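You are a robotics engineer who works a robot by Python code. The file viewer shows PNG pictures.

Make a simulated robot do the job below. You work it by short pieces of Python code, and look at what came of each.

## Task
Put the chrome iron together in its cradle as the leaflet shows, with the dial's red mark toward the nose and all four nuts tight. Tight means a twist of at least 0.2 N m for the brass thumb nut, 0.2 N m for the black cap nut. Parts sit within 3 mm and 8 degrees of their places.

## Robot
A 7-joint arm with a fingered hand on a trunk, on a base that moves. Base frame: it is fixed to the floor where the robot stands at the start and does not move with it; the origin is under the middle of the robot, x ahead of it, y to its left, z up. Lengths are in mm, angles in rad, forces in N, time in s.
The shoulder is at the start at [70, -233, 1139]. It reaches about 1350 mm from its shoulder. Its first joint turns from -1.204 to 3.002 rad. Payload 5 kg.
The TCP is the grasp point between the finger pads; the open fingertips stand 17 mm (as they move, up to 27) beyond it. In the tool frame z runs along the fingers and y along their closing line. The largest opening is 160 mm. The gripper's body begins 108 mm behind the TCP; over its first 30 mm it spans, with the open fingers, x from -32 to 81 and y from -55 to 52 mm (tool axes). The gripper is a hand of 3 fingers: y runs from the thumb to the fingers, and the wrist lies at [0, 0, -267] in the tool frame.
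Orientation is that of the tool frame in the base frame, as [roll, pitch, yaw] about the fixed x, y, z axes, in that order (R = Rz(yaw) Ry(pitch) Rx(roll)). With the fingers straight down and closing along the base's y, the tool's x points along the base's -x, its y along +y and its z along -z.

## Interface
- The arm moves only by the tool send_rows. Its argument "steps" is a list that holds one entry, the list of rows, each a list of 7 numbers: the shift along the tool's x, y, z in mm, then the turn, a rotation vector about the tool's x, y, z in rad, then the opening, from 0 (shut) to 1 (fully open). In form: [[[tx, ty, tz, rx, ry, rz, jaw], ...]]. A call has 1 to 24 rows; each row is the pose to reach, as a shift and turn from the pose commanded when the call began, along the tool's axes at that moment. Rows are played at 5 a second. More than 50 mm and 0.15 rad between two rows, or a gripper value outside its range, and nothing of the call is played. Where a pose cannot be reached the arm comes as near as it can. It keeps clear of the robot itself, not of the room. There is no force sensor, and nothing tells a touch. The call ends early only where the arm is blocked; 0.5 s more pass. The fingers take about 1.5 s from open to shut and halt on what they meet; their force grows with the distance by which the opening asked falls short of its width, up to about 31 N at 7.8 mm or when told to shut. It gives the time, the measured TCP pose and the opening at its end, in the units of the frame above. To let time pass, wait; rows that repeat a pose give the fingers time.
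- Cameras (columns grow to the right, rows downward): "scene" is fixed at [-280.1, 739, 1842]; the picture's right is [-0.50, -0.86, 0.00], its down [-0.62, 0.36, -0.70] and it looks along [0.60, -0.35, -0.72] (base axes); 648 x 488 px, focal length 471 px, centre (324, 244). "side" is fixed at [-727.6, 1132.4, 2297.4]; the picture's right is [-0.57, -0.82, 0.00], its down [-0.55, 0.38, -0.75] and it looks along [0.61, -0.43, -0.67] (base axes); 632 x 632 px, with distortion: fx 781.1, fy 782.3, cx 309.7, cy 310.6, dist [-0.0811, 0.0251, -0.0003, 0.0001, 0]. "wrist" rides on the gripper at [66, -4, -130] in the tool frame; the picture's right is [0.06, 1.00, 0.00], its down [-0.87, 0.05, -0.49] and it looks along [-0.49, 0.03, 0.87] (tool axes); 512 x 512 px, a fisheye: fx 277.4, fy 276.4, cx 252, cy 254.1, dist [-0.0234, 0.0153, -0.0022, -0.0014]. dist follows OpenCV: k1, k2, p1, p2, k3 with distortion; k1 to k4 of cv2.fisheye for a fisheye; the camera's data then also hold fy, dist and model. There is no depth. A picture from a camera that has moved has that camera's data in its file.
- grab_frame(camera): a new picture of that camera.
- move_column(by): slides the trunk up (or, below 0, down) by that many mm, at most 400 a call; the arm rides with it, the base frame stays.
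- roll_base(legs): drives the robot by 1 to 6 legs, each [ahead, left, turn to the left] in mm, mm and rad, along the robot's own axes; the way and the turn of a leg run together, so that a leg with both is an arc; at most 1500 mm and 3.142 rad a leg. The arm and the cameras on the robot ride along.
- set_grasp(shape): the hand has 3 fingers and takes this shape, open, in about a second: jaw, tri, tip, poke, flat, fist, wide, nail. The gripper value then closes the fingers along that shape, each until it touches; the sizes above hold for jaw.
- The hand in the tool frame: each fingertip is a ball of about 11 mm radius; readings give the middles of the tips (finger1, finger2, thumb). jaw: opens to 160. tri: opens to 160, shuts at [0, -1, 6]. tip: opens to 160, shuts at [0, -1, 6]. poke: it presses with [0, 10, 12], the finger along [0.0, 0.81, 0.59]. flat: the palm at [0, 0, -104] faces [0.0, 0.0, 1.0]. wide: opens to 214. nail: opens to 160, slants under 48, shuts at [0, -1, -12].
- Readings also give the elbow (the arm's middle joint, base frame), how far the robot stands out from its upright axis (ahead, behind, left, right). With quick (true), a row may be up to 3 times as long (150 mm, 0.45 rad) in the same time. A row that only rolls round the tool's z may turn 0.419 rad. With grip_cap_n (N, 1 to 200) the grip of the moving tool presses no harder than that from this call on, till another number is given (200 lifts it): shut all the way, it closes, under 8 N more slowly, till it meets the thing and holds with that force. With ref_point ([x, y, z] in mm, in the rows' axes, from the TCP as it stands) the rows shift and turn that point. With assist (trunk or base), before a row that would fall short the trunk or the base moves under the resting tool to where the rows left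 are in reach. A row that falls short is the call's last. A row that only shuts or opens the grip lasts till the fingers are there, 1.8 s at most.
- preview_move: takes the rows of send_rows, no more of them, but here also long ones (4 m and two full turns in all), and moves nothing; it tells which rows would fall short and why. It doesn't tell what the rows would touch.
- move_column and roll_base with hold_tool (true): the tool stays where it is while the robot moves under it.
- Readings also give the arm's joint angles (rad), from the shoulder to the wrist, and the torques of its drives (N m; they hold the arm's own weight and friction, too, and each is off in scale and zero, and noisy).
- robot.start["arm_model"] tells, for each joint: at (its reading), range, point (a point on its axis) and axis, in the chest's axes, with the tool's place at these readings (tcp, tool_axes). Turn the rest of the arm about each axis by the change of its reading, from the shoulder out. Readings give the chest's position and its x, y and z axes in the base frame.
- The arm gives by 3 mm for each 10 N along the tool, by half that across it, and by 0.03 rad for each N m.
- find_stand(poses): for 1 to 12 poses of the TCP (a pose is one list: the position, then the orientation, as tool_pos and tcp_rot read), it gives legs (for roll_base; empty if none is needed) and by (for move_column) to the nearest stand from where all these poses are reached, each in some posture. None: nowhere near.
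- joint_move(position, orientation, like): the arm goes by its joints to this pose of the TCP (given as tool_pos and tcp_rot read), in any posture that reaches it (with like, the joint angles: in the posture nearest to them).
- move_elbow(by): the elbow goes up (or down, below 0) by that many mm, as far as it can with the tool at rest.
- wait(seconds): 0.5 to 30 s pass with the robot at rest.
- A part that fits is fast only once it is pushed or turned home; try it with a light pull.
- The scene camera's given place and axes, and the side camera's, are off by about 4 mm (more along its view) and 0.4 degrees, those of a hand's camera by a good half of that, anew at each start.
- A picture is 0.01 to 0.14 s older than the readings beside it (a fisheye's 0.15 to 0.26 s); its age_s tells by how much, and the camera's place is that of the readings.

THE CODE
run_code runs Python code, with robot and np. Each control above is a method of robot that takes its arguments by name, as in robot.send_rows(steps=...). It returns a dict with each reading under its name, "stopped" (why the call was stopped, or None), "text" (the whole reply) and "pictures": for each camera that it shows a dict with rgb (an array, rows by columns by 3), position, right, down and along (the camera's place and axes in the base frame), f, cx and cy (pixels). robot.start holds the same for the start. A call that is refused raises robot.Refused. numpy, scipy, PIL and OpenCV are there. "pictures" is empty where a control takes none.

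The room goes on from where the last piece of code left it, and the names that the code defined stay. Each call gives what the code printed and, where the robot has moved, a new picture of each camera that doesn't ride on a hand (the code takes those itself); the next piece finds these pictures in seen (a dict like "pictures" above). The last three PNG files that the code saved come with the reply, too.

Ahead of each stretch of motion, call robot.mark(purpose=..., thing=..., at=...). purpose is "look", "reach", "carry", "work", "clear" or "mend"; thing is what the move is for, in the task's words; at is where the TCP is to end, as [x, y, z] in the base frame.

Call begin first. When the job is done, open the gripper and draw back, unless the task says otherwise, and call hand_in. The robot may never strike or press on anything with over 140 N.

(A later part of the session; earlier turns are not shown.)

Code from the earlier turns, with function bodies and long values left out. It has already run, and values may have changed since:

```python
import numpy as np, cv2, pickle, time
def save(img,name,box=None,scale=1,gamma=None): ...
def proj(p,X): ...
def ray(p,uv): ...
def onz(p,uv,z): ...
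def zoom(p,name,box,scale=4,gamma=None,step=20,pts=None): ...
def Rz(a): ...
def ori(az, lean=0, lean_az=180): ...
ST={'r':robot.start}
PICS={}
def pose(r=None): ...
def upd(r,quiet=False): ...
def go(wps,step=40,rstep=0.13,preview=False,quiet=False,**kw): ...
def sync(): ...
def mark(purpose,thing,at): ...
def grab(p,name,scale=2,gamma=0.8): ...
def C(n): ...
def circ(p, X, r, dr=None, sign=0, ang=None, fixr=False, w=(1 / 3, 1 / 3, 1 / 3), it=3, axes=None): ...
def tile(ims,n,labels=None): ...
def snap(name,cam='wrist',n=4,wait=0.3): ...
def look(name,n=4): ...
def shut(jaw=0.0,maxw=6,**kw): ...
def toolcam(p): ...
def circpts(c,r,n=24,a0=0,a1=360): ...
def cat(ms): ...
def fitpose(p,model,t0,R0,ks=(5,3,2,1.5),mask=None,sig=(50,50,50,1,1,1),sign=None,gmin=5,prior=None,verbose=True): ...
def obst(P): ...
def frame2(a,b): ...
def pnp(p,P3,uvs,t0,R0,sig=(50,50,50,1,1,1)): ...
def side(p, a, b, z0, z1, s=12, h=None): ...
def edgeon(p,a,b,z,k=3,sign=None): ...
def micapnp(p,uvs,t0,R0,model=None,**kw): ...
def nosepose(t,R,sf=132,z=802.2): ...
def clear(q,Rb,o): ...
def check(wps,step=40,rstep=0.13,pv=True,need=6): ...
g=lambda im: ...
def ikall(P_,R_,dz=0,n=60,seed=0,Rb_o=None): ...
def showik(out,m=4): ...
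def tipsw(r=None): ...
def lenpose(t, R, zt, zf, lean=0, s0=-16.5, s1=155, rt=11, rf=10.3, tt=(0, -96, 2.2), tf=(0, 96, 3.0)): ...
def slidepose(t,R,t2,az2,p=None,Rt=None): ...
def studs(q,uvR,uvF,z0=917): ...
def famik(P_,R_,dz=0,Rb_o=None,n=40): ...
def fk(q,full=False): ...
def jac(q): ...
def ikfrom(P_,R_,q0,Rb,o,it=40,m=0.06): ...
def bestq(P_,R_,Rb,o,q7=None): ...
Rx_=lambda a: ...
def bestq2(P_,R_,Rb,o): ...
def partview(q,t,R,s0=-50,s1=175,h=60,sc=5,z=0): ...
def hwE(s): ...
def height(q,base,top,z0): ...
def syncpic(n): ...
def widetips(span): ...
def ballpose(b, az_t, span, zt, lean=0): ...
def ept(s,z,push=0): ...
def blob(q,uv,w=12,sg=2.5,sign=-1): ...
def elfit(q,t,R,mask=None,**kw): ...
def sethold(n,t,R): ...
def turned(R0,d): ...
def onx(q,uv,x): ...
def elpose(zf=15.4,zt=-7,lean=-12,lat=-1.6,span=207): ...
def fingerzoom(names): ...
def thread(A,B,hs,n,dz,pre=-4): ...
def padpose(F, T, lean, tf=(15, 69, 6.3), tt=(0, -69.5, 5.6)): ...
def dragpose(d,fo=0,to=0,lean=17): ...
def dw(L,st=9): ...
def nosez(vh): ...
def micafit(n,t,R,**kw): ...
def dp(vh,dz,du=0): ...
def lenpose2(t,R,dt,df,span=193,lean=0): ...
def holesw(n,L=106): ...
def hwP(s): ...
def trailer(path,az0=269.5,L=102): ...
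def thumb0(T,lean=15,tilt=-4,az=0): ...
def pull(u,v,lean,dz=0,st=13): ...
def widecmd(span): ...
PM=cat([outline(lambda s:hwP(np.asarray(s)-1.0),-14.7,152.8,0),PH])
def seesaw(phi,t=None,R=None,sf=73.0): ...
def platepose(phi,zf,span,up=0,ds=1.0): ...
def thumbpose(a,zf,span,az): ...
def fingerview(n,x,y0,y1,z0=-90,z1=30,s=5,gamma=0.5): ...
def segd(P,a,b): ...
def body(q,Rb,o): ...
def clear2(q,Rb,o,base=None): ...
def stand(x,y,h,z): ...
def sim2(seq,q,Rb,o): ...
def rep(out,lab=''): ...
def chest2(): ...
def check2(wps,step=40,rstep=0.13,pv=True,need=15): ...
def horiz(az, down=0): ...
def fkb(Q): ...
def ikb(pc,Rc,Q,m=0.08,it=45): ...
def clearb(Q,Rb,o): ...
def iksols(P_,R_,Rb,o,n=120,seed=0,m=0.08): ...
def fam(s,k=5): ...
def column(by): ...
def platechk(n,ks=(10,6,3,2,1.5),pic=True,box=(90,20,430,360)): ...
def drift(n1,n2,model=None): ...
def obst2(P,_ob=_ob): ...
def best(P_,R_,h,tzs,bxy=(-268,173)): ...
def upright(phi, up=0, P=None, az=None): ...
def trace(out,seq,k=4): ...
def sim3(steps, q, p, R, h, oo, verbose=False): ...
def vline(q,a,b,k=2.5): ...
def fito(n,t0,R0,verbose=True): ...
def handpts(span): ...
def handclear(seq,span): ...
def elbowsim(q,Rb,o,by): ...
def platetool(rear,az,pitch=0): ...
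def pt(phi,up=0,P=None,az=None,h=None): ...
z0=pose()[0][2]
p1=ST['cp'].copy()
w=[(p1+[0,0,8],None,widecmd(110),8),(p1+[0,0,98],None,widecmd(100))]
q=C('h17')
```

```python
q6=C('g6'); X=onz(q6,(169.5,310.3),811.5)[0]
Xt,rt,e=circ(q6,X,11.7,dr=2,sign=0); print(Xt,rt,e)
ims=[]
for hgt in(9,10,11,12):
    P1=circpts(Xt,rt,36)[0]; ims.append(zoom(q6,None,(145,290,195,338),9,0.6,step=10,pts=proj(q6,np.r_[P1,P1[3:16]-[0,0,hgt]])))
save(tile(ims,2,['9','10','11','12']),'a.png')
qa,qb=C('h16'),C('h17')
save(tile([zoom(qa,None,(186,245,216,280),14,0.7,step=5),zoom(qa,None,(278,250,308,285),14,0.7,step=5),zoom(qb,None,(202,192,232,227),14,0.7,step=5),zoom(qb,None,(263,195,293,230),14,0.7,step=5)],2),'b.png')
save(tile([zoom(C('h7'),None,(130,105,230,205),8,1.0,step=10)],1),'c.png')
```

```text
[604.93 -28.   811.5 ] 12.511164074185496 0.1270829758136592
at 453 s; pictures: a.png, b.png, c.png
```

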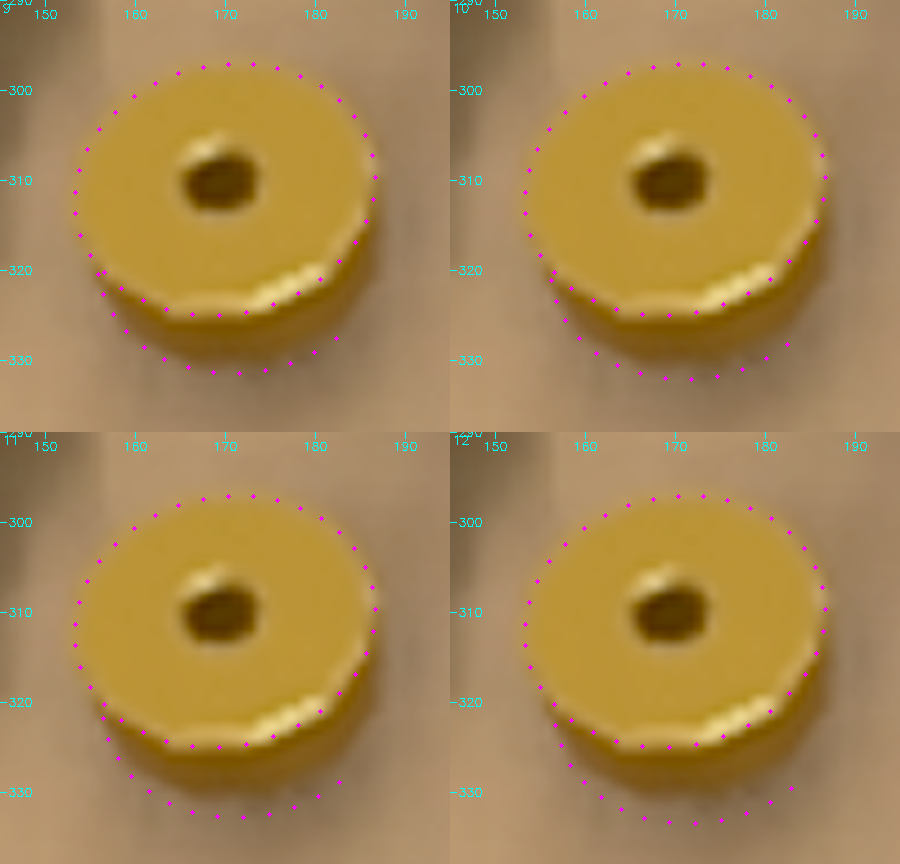

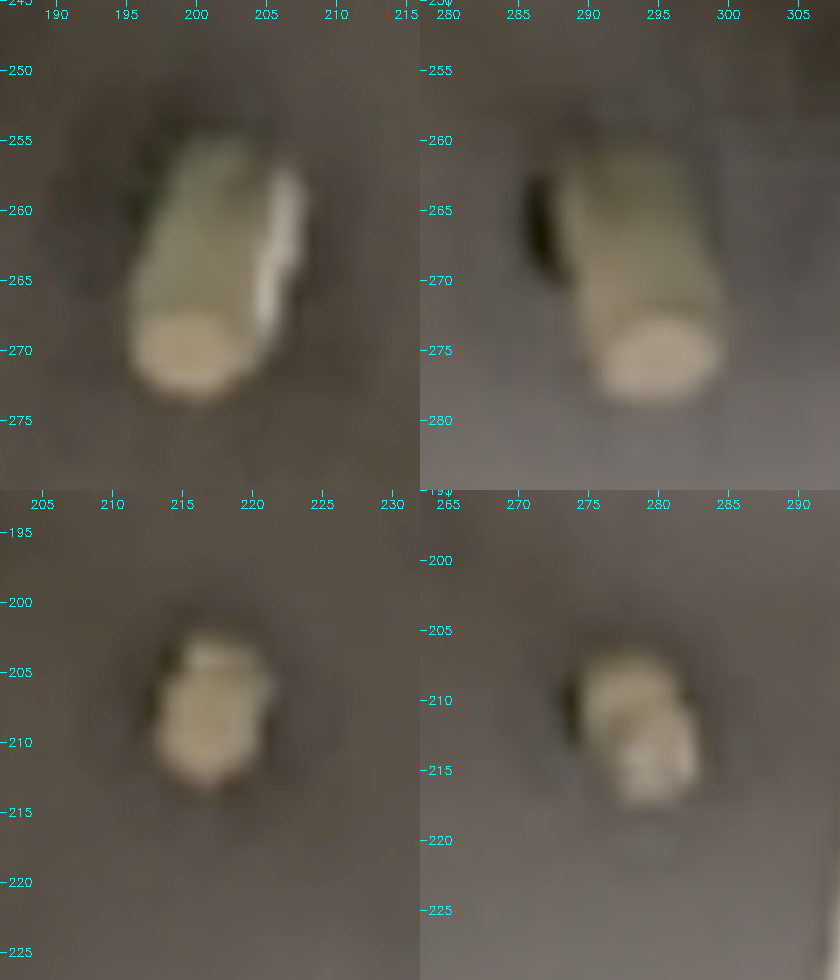

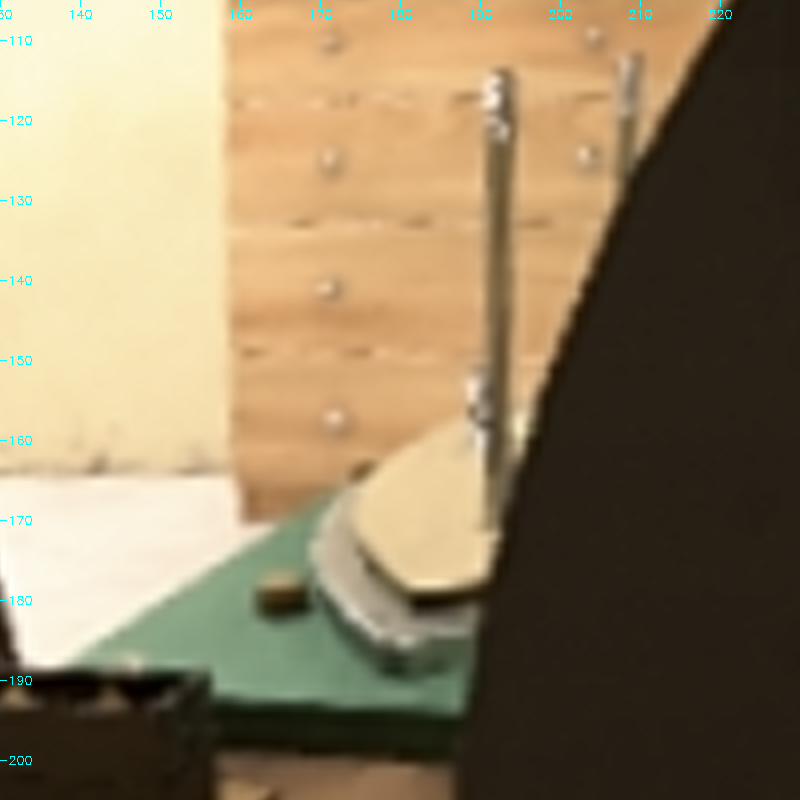

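```python
def grasp(shape):
    r=upd(robot.set_grasp(shape=shape),True); ST['jaw']=1.0; print(r['fingertips'],r['opening']); return r
mark('reach','brass thumb nut',[472.4,529.1,801]); syncpic('h17'); grasp('nail')
w=[([440,290,955],ori(262),0.7),([468,470,905],ori(212),0.3),([472.4,529.1,836],ori(200),0.235)]
if check2(w,40,0.14):
    go(w,40,0.14); look('k0',n=6); q=C('k0'); print(ST['r']['fingertips'])
    X,r_,e=circ(q,[472.4,529.1,808],12.5,dr=4,sign=0); print(X,r_,e)
    zoom(q,'a.png',(100,80,400,380),3.3,0.7,pts=proj(q,circpts(X,r_)[0]))
save(tile([fingerview('k0',26,5,90,s=5),fingerview('k0',13,-90,-5,s=5)],2),'b.png')
```

```text
[[14.8, 89.7, 7.2], [-15.0, 89.8, 6.9], [-0.1, -91.0, 4.6]] 159.8
sim q [-0.84  2.22  0.2   1.95 -0.75  0.15  1.6 ] elb [ 490.  225. 1498.] err 0.0 {'shelf': 45, 'leaflet': 55} margin 0.15 j4
12 rows: every row is in reach
t 457.3 p [473.67 527.94 834.5 ] az 199.80 z [0.009, 0.002, -1.0] open 38.7 stop None
   q [-0.836, 2.199, 0.218, 1.957, -0.775, 0.126, 1.599] elb [ 487.  222. 1498.] chest z 1298.2 tq [36.73, 23.9, 12.99, -4.72, 0.07, -0.14, 0.07]
   meas-cmd [ 1.27 -1.16 -1.5 ] [ 0.14 -0.5  -0.2 ]
[[15.1, 29.4, -11.6], [-14.3, 28.8, -12.3], [-0.9, -30.1, -12.7]]
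[475.12 528.44 808.  ] 12.83378114485812 0.1018220926904796
at 458 s; pictures: scene, side, a.png, b.png
```

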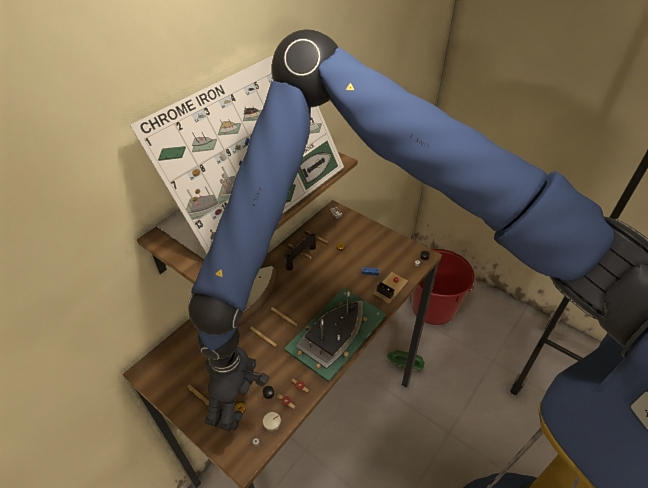

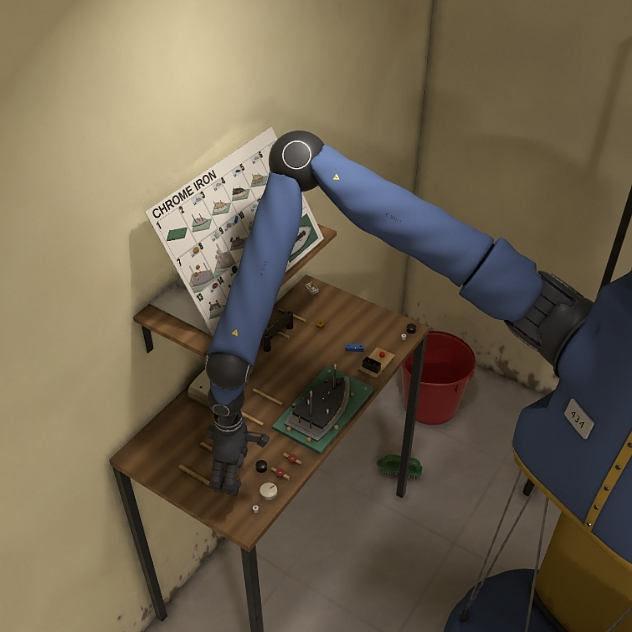

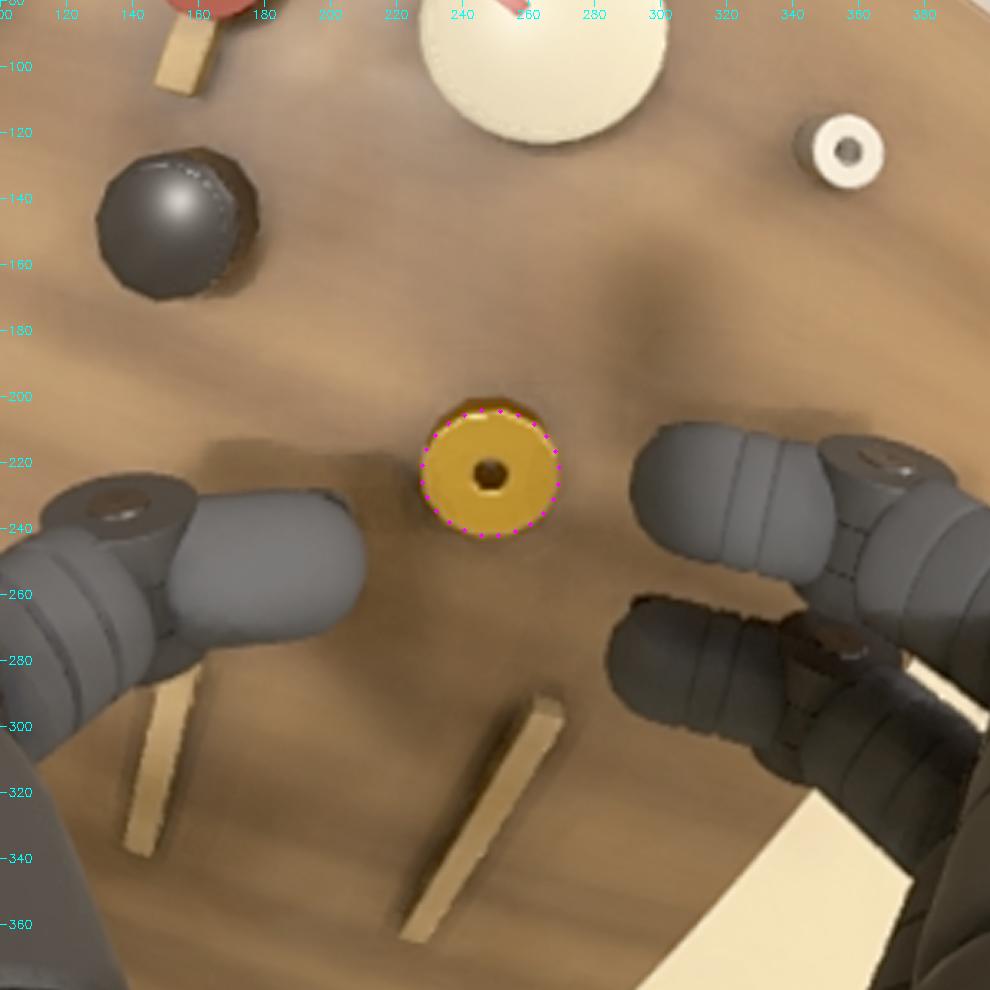

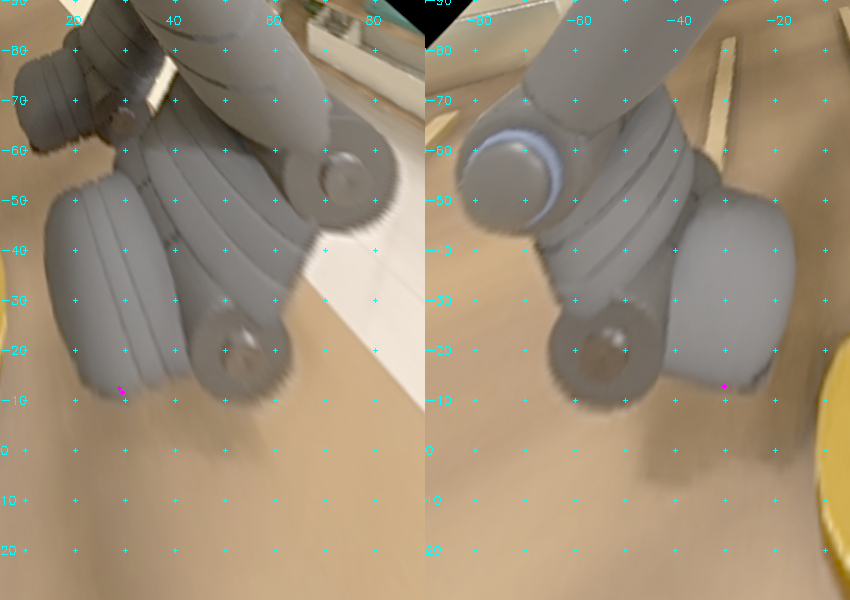

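```python
qq=toolcam(PICS['k0'])
save(tile([zoom(qq,None,(185,218,220,248),14,0.5,step=5),zoom(qq,None,(280,250,315,280),14,0.5,step=5),zoom(qq,None,(288,198,323,228),14,0.5,step=5),zoom(qq,None,(225,195,273,247),8,0.8,step=5)],2),'a.png')
for z in(-3,-1,1): print(z,onz(qq,[(204.5,230.5),(291.5,262)],z))
o_=[]
for n in('L4','M1','n0','e0','m0','k0'):
    qn_=C(n); uv=proj(qn_,[474,528.6,808])[0]
    if (uv>20).all() and (uv<490).all():
        X_,r_,e=circ(qn_,[474,528.6,808],12.5,dr=4,sign=0); print(n,uv,X_,r_,e)
```

```text
-3 [[  7.95 -23.32  -3.  ]
 [ -8.05  23.02  -3.  ]]
-1 [[  7.02 -23.63  -1.  ]
 [ -9.23  23.43  -1.  ]]
1 [[  6.09 -23.95   1.  ]
 [-10.42  23.84   1.  ]]
L4 [332.38 221.41] [471.96 531.29 808.  ] 10.585359607410961 0.5905735030796222
M1 [287.4  169.42] [473.51 530.07 808.  ] 12.2652667470237 0.16763407960647342
n0 [358.87 310.72] [474.7  530.55 808.  ] 11.312400666623075 0.35373723290745124
e0 [249.9  423.65] [474.22 529.37 808.  ] 12.973884672738734 0.6266157341430943
k0 [249.44 222.32] [475.12 528.44 808.  ] 12.833828276969415 0.10181874198783447
at 458 s; pictures: a.png
```

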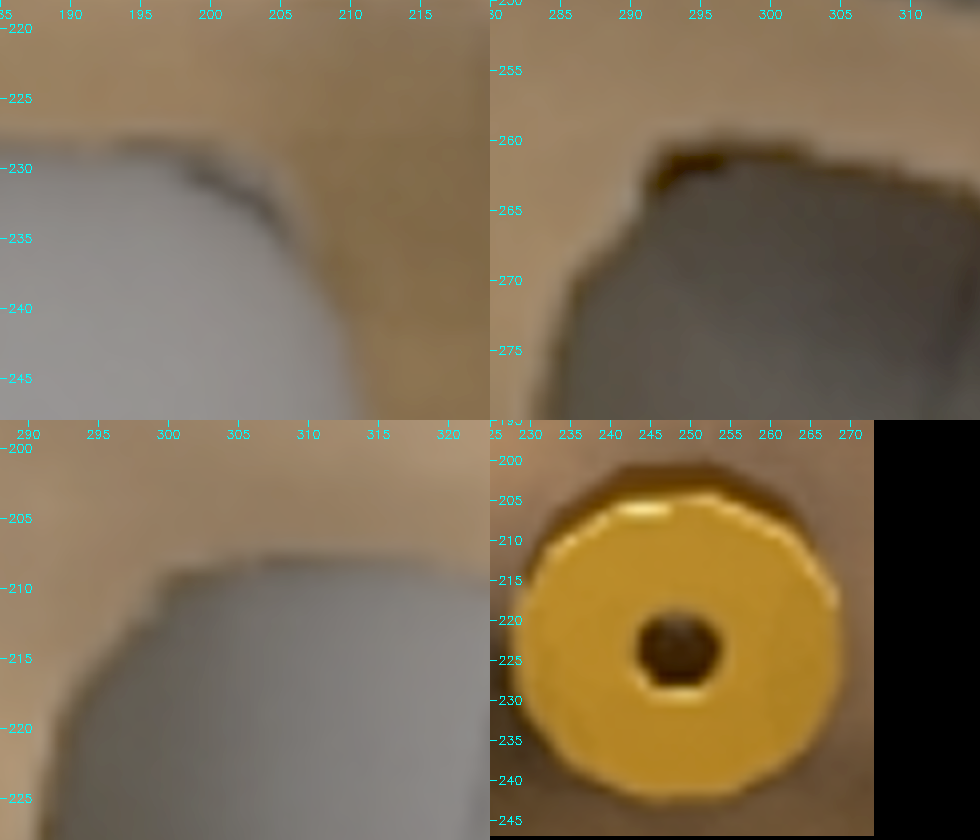

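```python
X,r_,e=circ(q,[474.8,528.4,809],12.7,dr=2,sign=0); print(X,r_); syncpic('k0')
Rg=ori(200); pg=np.r_[X[:2],801.0]-Rg[:,1]*3.5
go([(pg+[0,0,8],Rg,0.235,15),(pg+[0,0,2.5],None,None,6),(pg,None,None,2.5)]); print(ST['r']['fingertips'])
shut(0.0,maxw=3,grip_cap_n=5)
look('k1'); q=C('k1'); X1,r_,e=circ(q,X,12.7,dr=4,sign=0); print(X1,r_,PICS['k1']['tR'].T@(X1-PICS['k1']['tp']))
zoom(q,'a.png',(170,170,330,320),6,0.7)
```

```text
[474.71 528.28 809.  ] 12.752146548002631
t 459.0 p [475.79 524.   799.8 ] az 199.80 z [-0.007, 0.001, -1.0] open 37.7 stop None
   q [-0.906, 2.19, 0.227, 1.93, -0.731, 0.106, 1.581] elb [ 494.  231. 1477.] chest z 1298.3 tq [38.42, 22.33, 11.96, -3.67, 0.03, -0.05, 0.18]
   meas-cmd [-0.12 -0.99 -1.2 ] [ 0.08  0.39 -0.2 ]
[[15.1, 29.4, -11.6], [-14.3, 28.8, -12.3], [-0.9, -30.1, -12.7]]
   shut [14.3, 13.8, 13.8] [[15.0, 15.7, -12.2], [-14.5, 16.0, -12.0], [-0.2, -20.7, -12.9]] tq [37.08, 22.99, 12.55, -3.83, -0.02, -0.03, 0.18]
[475.61 525.5  809.  ] 12.679359860806292 [-0.23  1.42 -9.2 ]
at 462 s; pictures: scene, side, a.png
```

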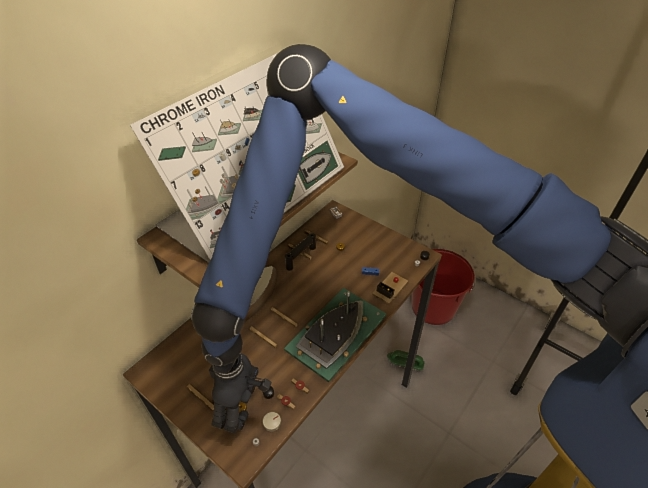

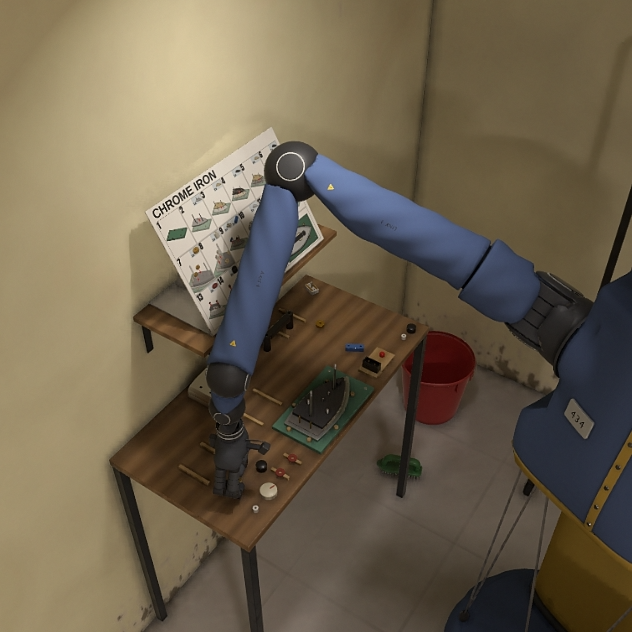

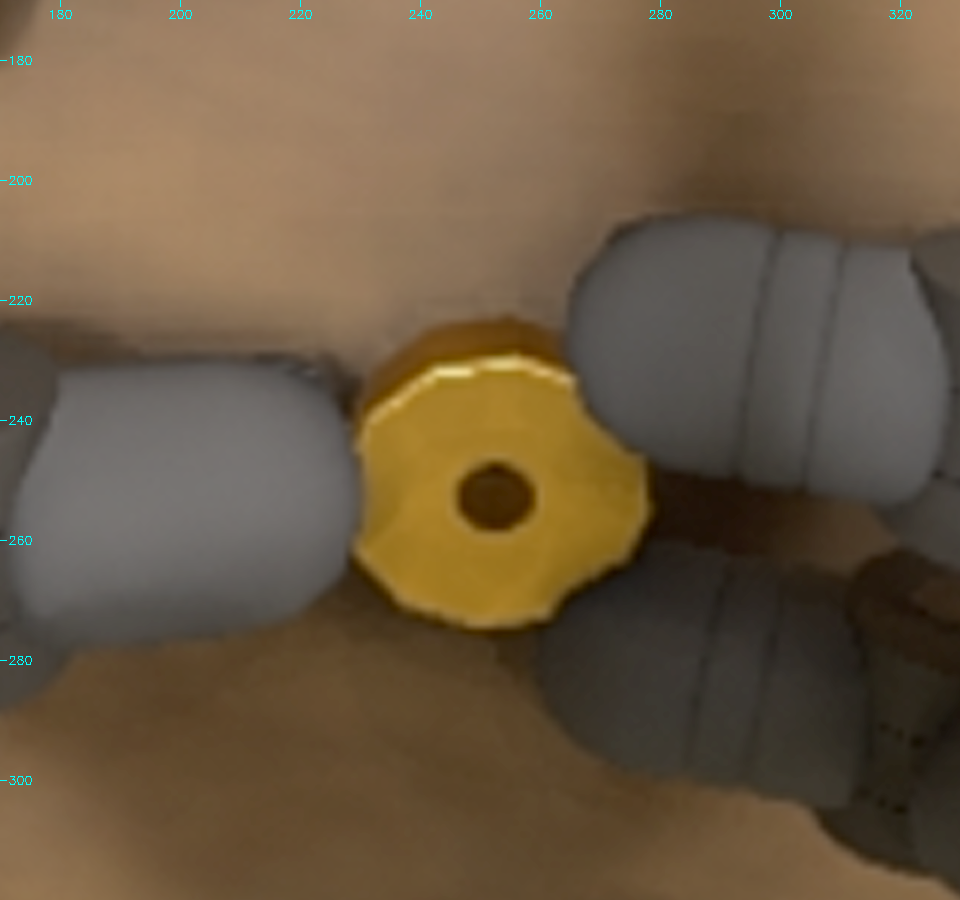

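```python
mark('carry','brass thumb nut',[399.6,251.3,846]); p1=ST['cp'].copy()
go([(p1+[0,0,4],None,None,4),(p1+[0,0,20],None,None,8)]); look('k2',n=6); qq=toolcam(PICS['k2']); print(ST['r']['fingertips'])
zoom(qq,'a.png',(170,170,330,320),6,0.7)
```

```text
t 463.2 p [475.84 524.41 819.4 ] az 199.80 z [-0.007, 0.004, -1.0] open 13.8 stop None
   q [-0.852, 2.196, 0.202, 1.946, -0.744, 0.127, 1.587] elb [ 488.  220. 1488.] chest z 1295.2 tq [36.22, 25.3, 12.08, -4.53, -0.06, 0.04, 0.19]
   meas-cmd [-0.06 -0.58 -1.6 ] [ 0.2   0.38 -0.2 ]
[[15.0, 15.7, -12.2], [-14.5, 16.0, -12.0], [-0.2, -20.7, -12.9]]
at 464 s; pictures: scene, side, a.png
```

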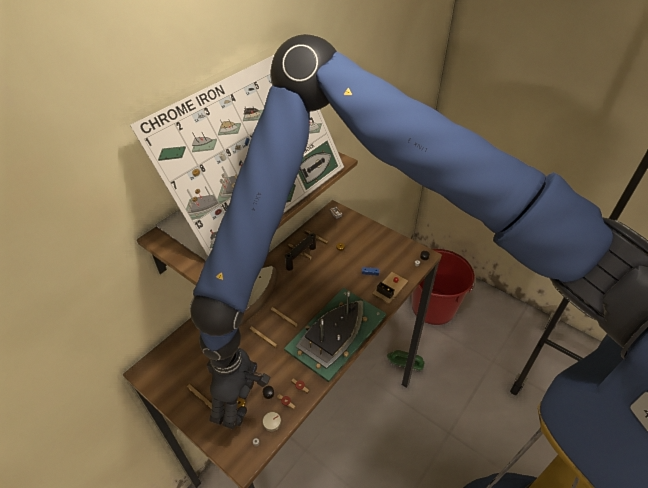

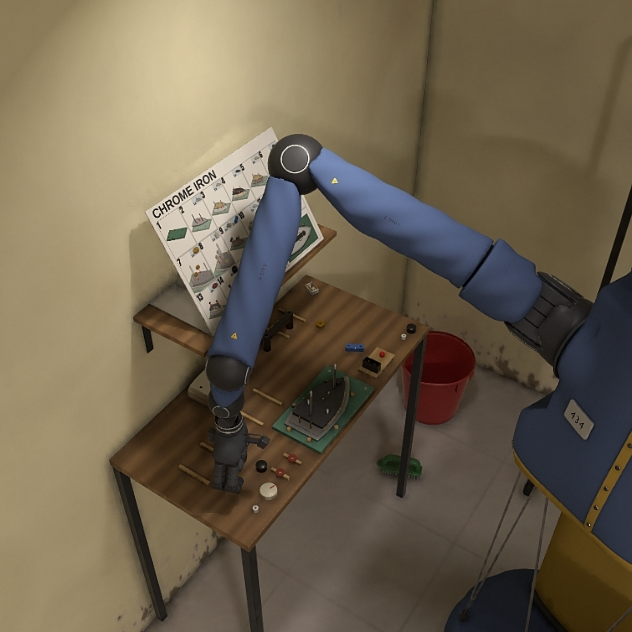

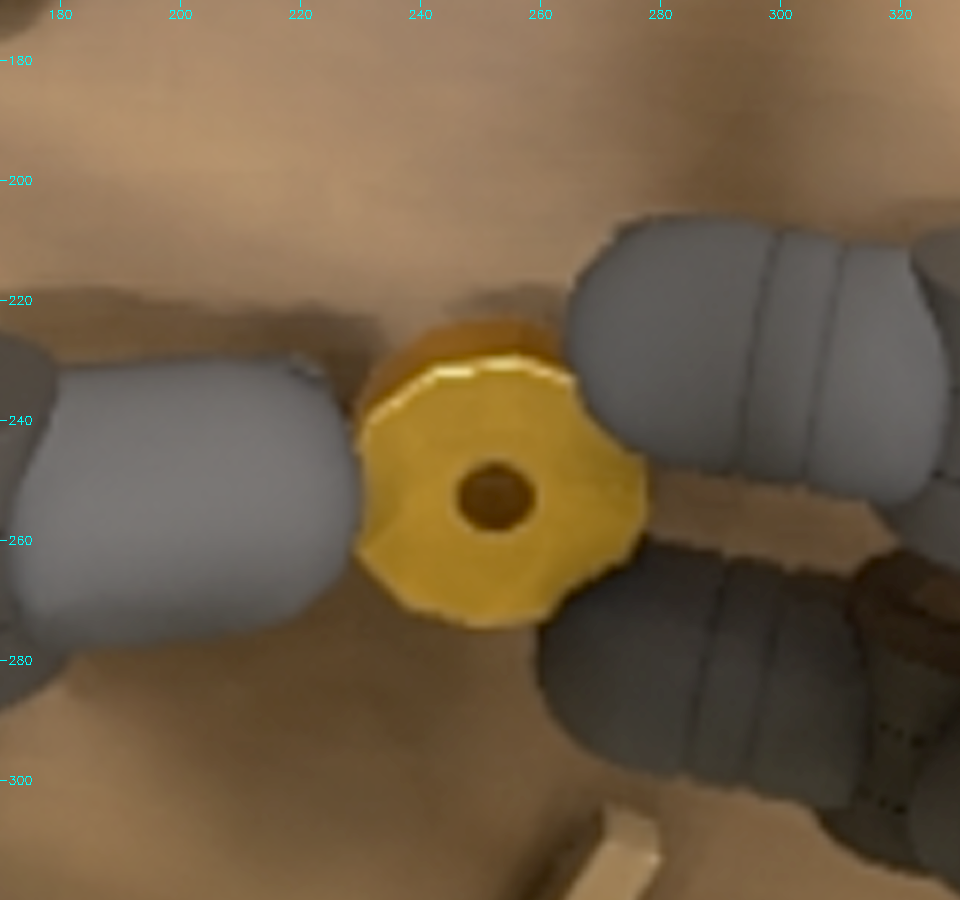

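```python
Xn,rn,e=circ(qq,[0,1.4,-9.2],12.7,dr=2,sign=0,ang=np.r_[np.arange(-50,20,7.5),np.arange(140,240,7.5)]); Xh,rh,e=circ(qq,Xn,3.3,dr=1.5,sign=0); print(Xn,rn,Xh,rh)
NUT=np.array([0,Xh[1],-9.0]); d=ray(qq,proj(qq,Xh))[0]; print('z for x=0',onx(qq,proj(qq,Xh),0.0) if False else qq['position']+d*(0-qq['position'][0])/d[0])
syncpic('k2'); Rg=ori(197); SB=np.array([399.6,251.3,844.]); ph=SB+[0,0,9]+Rg[:,0]*32-Rg[:,1]*NUT[1]
w=[([450,490,862],None,None),([375,370,868],Rg,None),(ph+[0,15,8],None,None),(ph,None,None,12)]
if check2(w,35,0.14,need=0):
    go(w,35); look('k3',n=6); q=C('k3'); pr=proj(q,[SB,SB+[56,0.6,0]]); print(pr)
    grab(q,'a.png',2,0.7); zoom(q,'b.png',(200,215,310,345),8,0.7,step=10,pts=pr)
```

```text
[-0.23  1.51 -9.2 ] 12.765364561852378 [-0.19  1.52 -9.2 ] 3.2931251050648185
z for x=0 [ 0.    1.5  -9.54]
sim q [-0.03  2.08 -0.73  2.44 -0.69 -0.15  1.47] elb [ 446.  -19. 1543.] err 0.0 {'shelf': 52, 'studs': 50, 'leaflet': 72} margin 0.07 j4
13 rows: every row is in reach
t 466.7 p [369.49 239.71 852.8 ] az 197.22 z [0.0, 0.003, -1.0] open 13.9 stop None
   q [-0.031, 2.073, -0.724, 2.438, -0.698, -0.157, 1.473] elb [ 443.  -21. 1545.] chest z 1296.3 tq [12.07, 40.3, 8.82, 0.61, -0.05, -0.01, 0.08]
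   meas-cmd [ 0.05 -0.79 -0.2 ] [ 0.16 -0.01  0.22]
[[250.25 283.99]
 [224.34 341.37]]
at 467 s; pictures: scene, side, a.png, b.png
```

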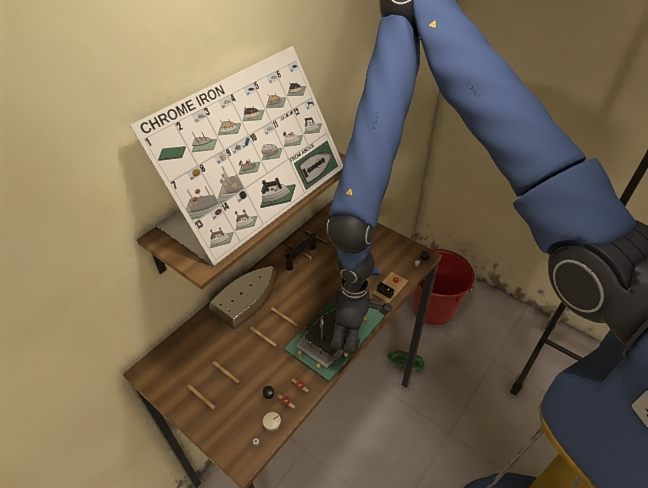

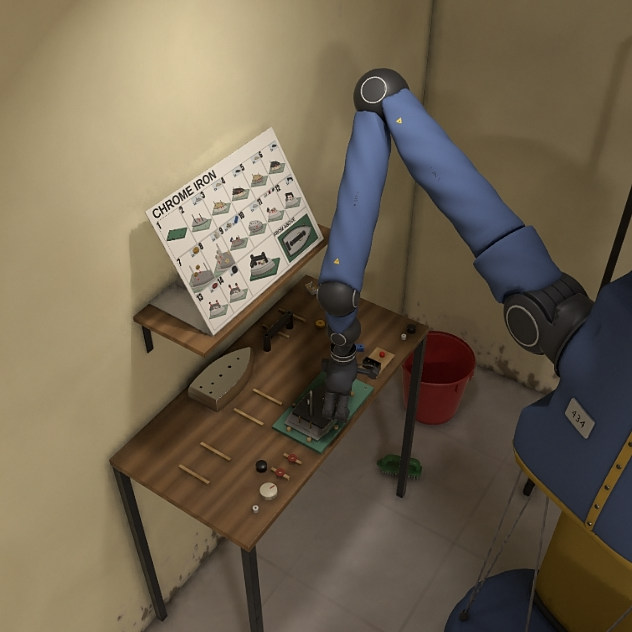

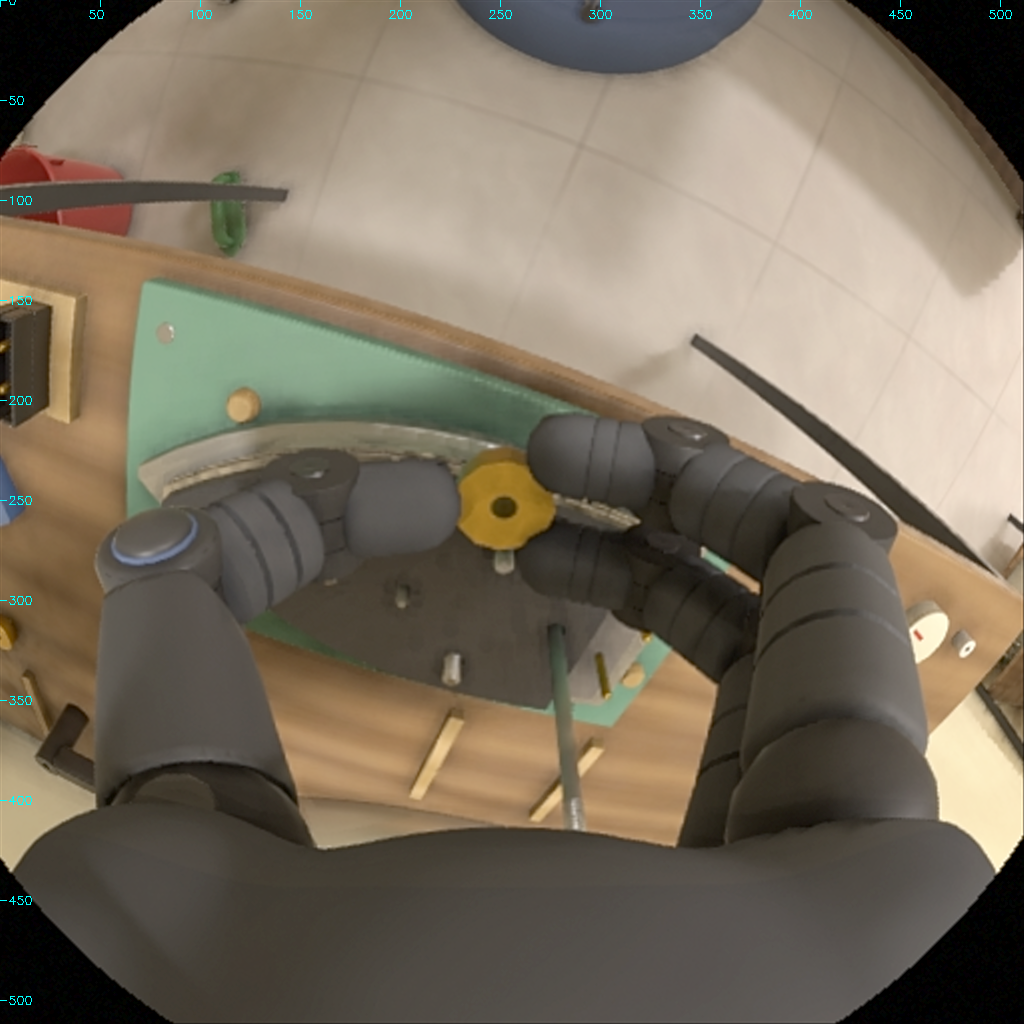

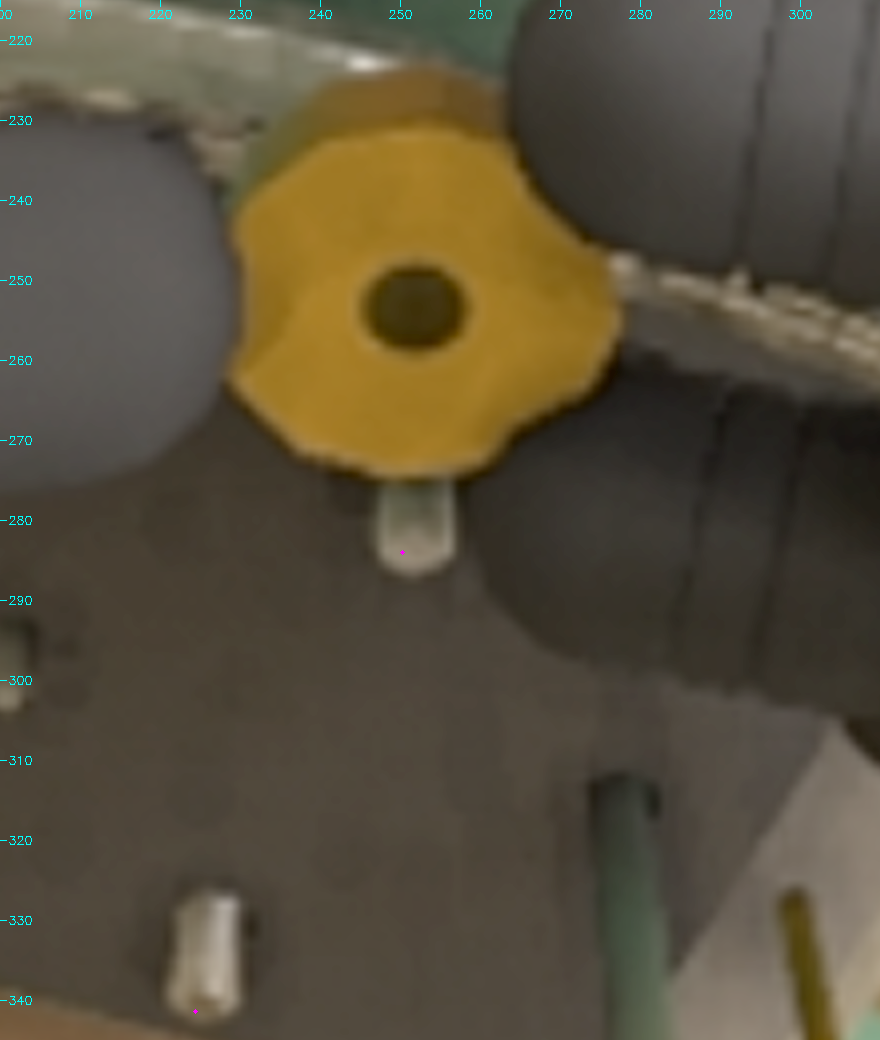

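```python
q=C('k3'); grab(q,'a.png',2,0.8)
s=snap('sk3','scene',wait=0); grab(s,'b.png',2,0.8)
d=snap('dk3','side',wait=0); grab(d,'c.png',2,0.8)
```

```text
at 467 s; pictures: a.png, b.png, c.png
```

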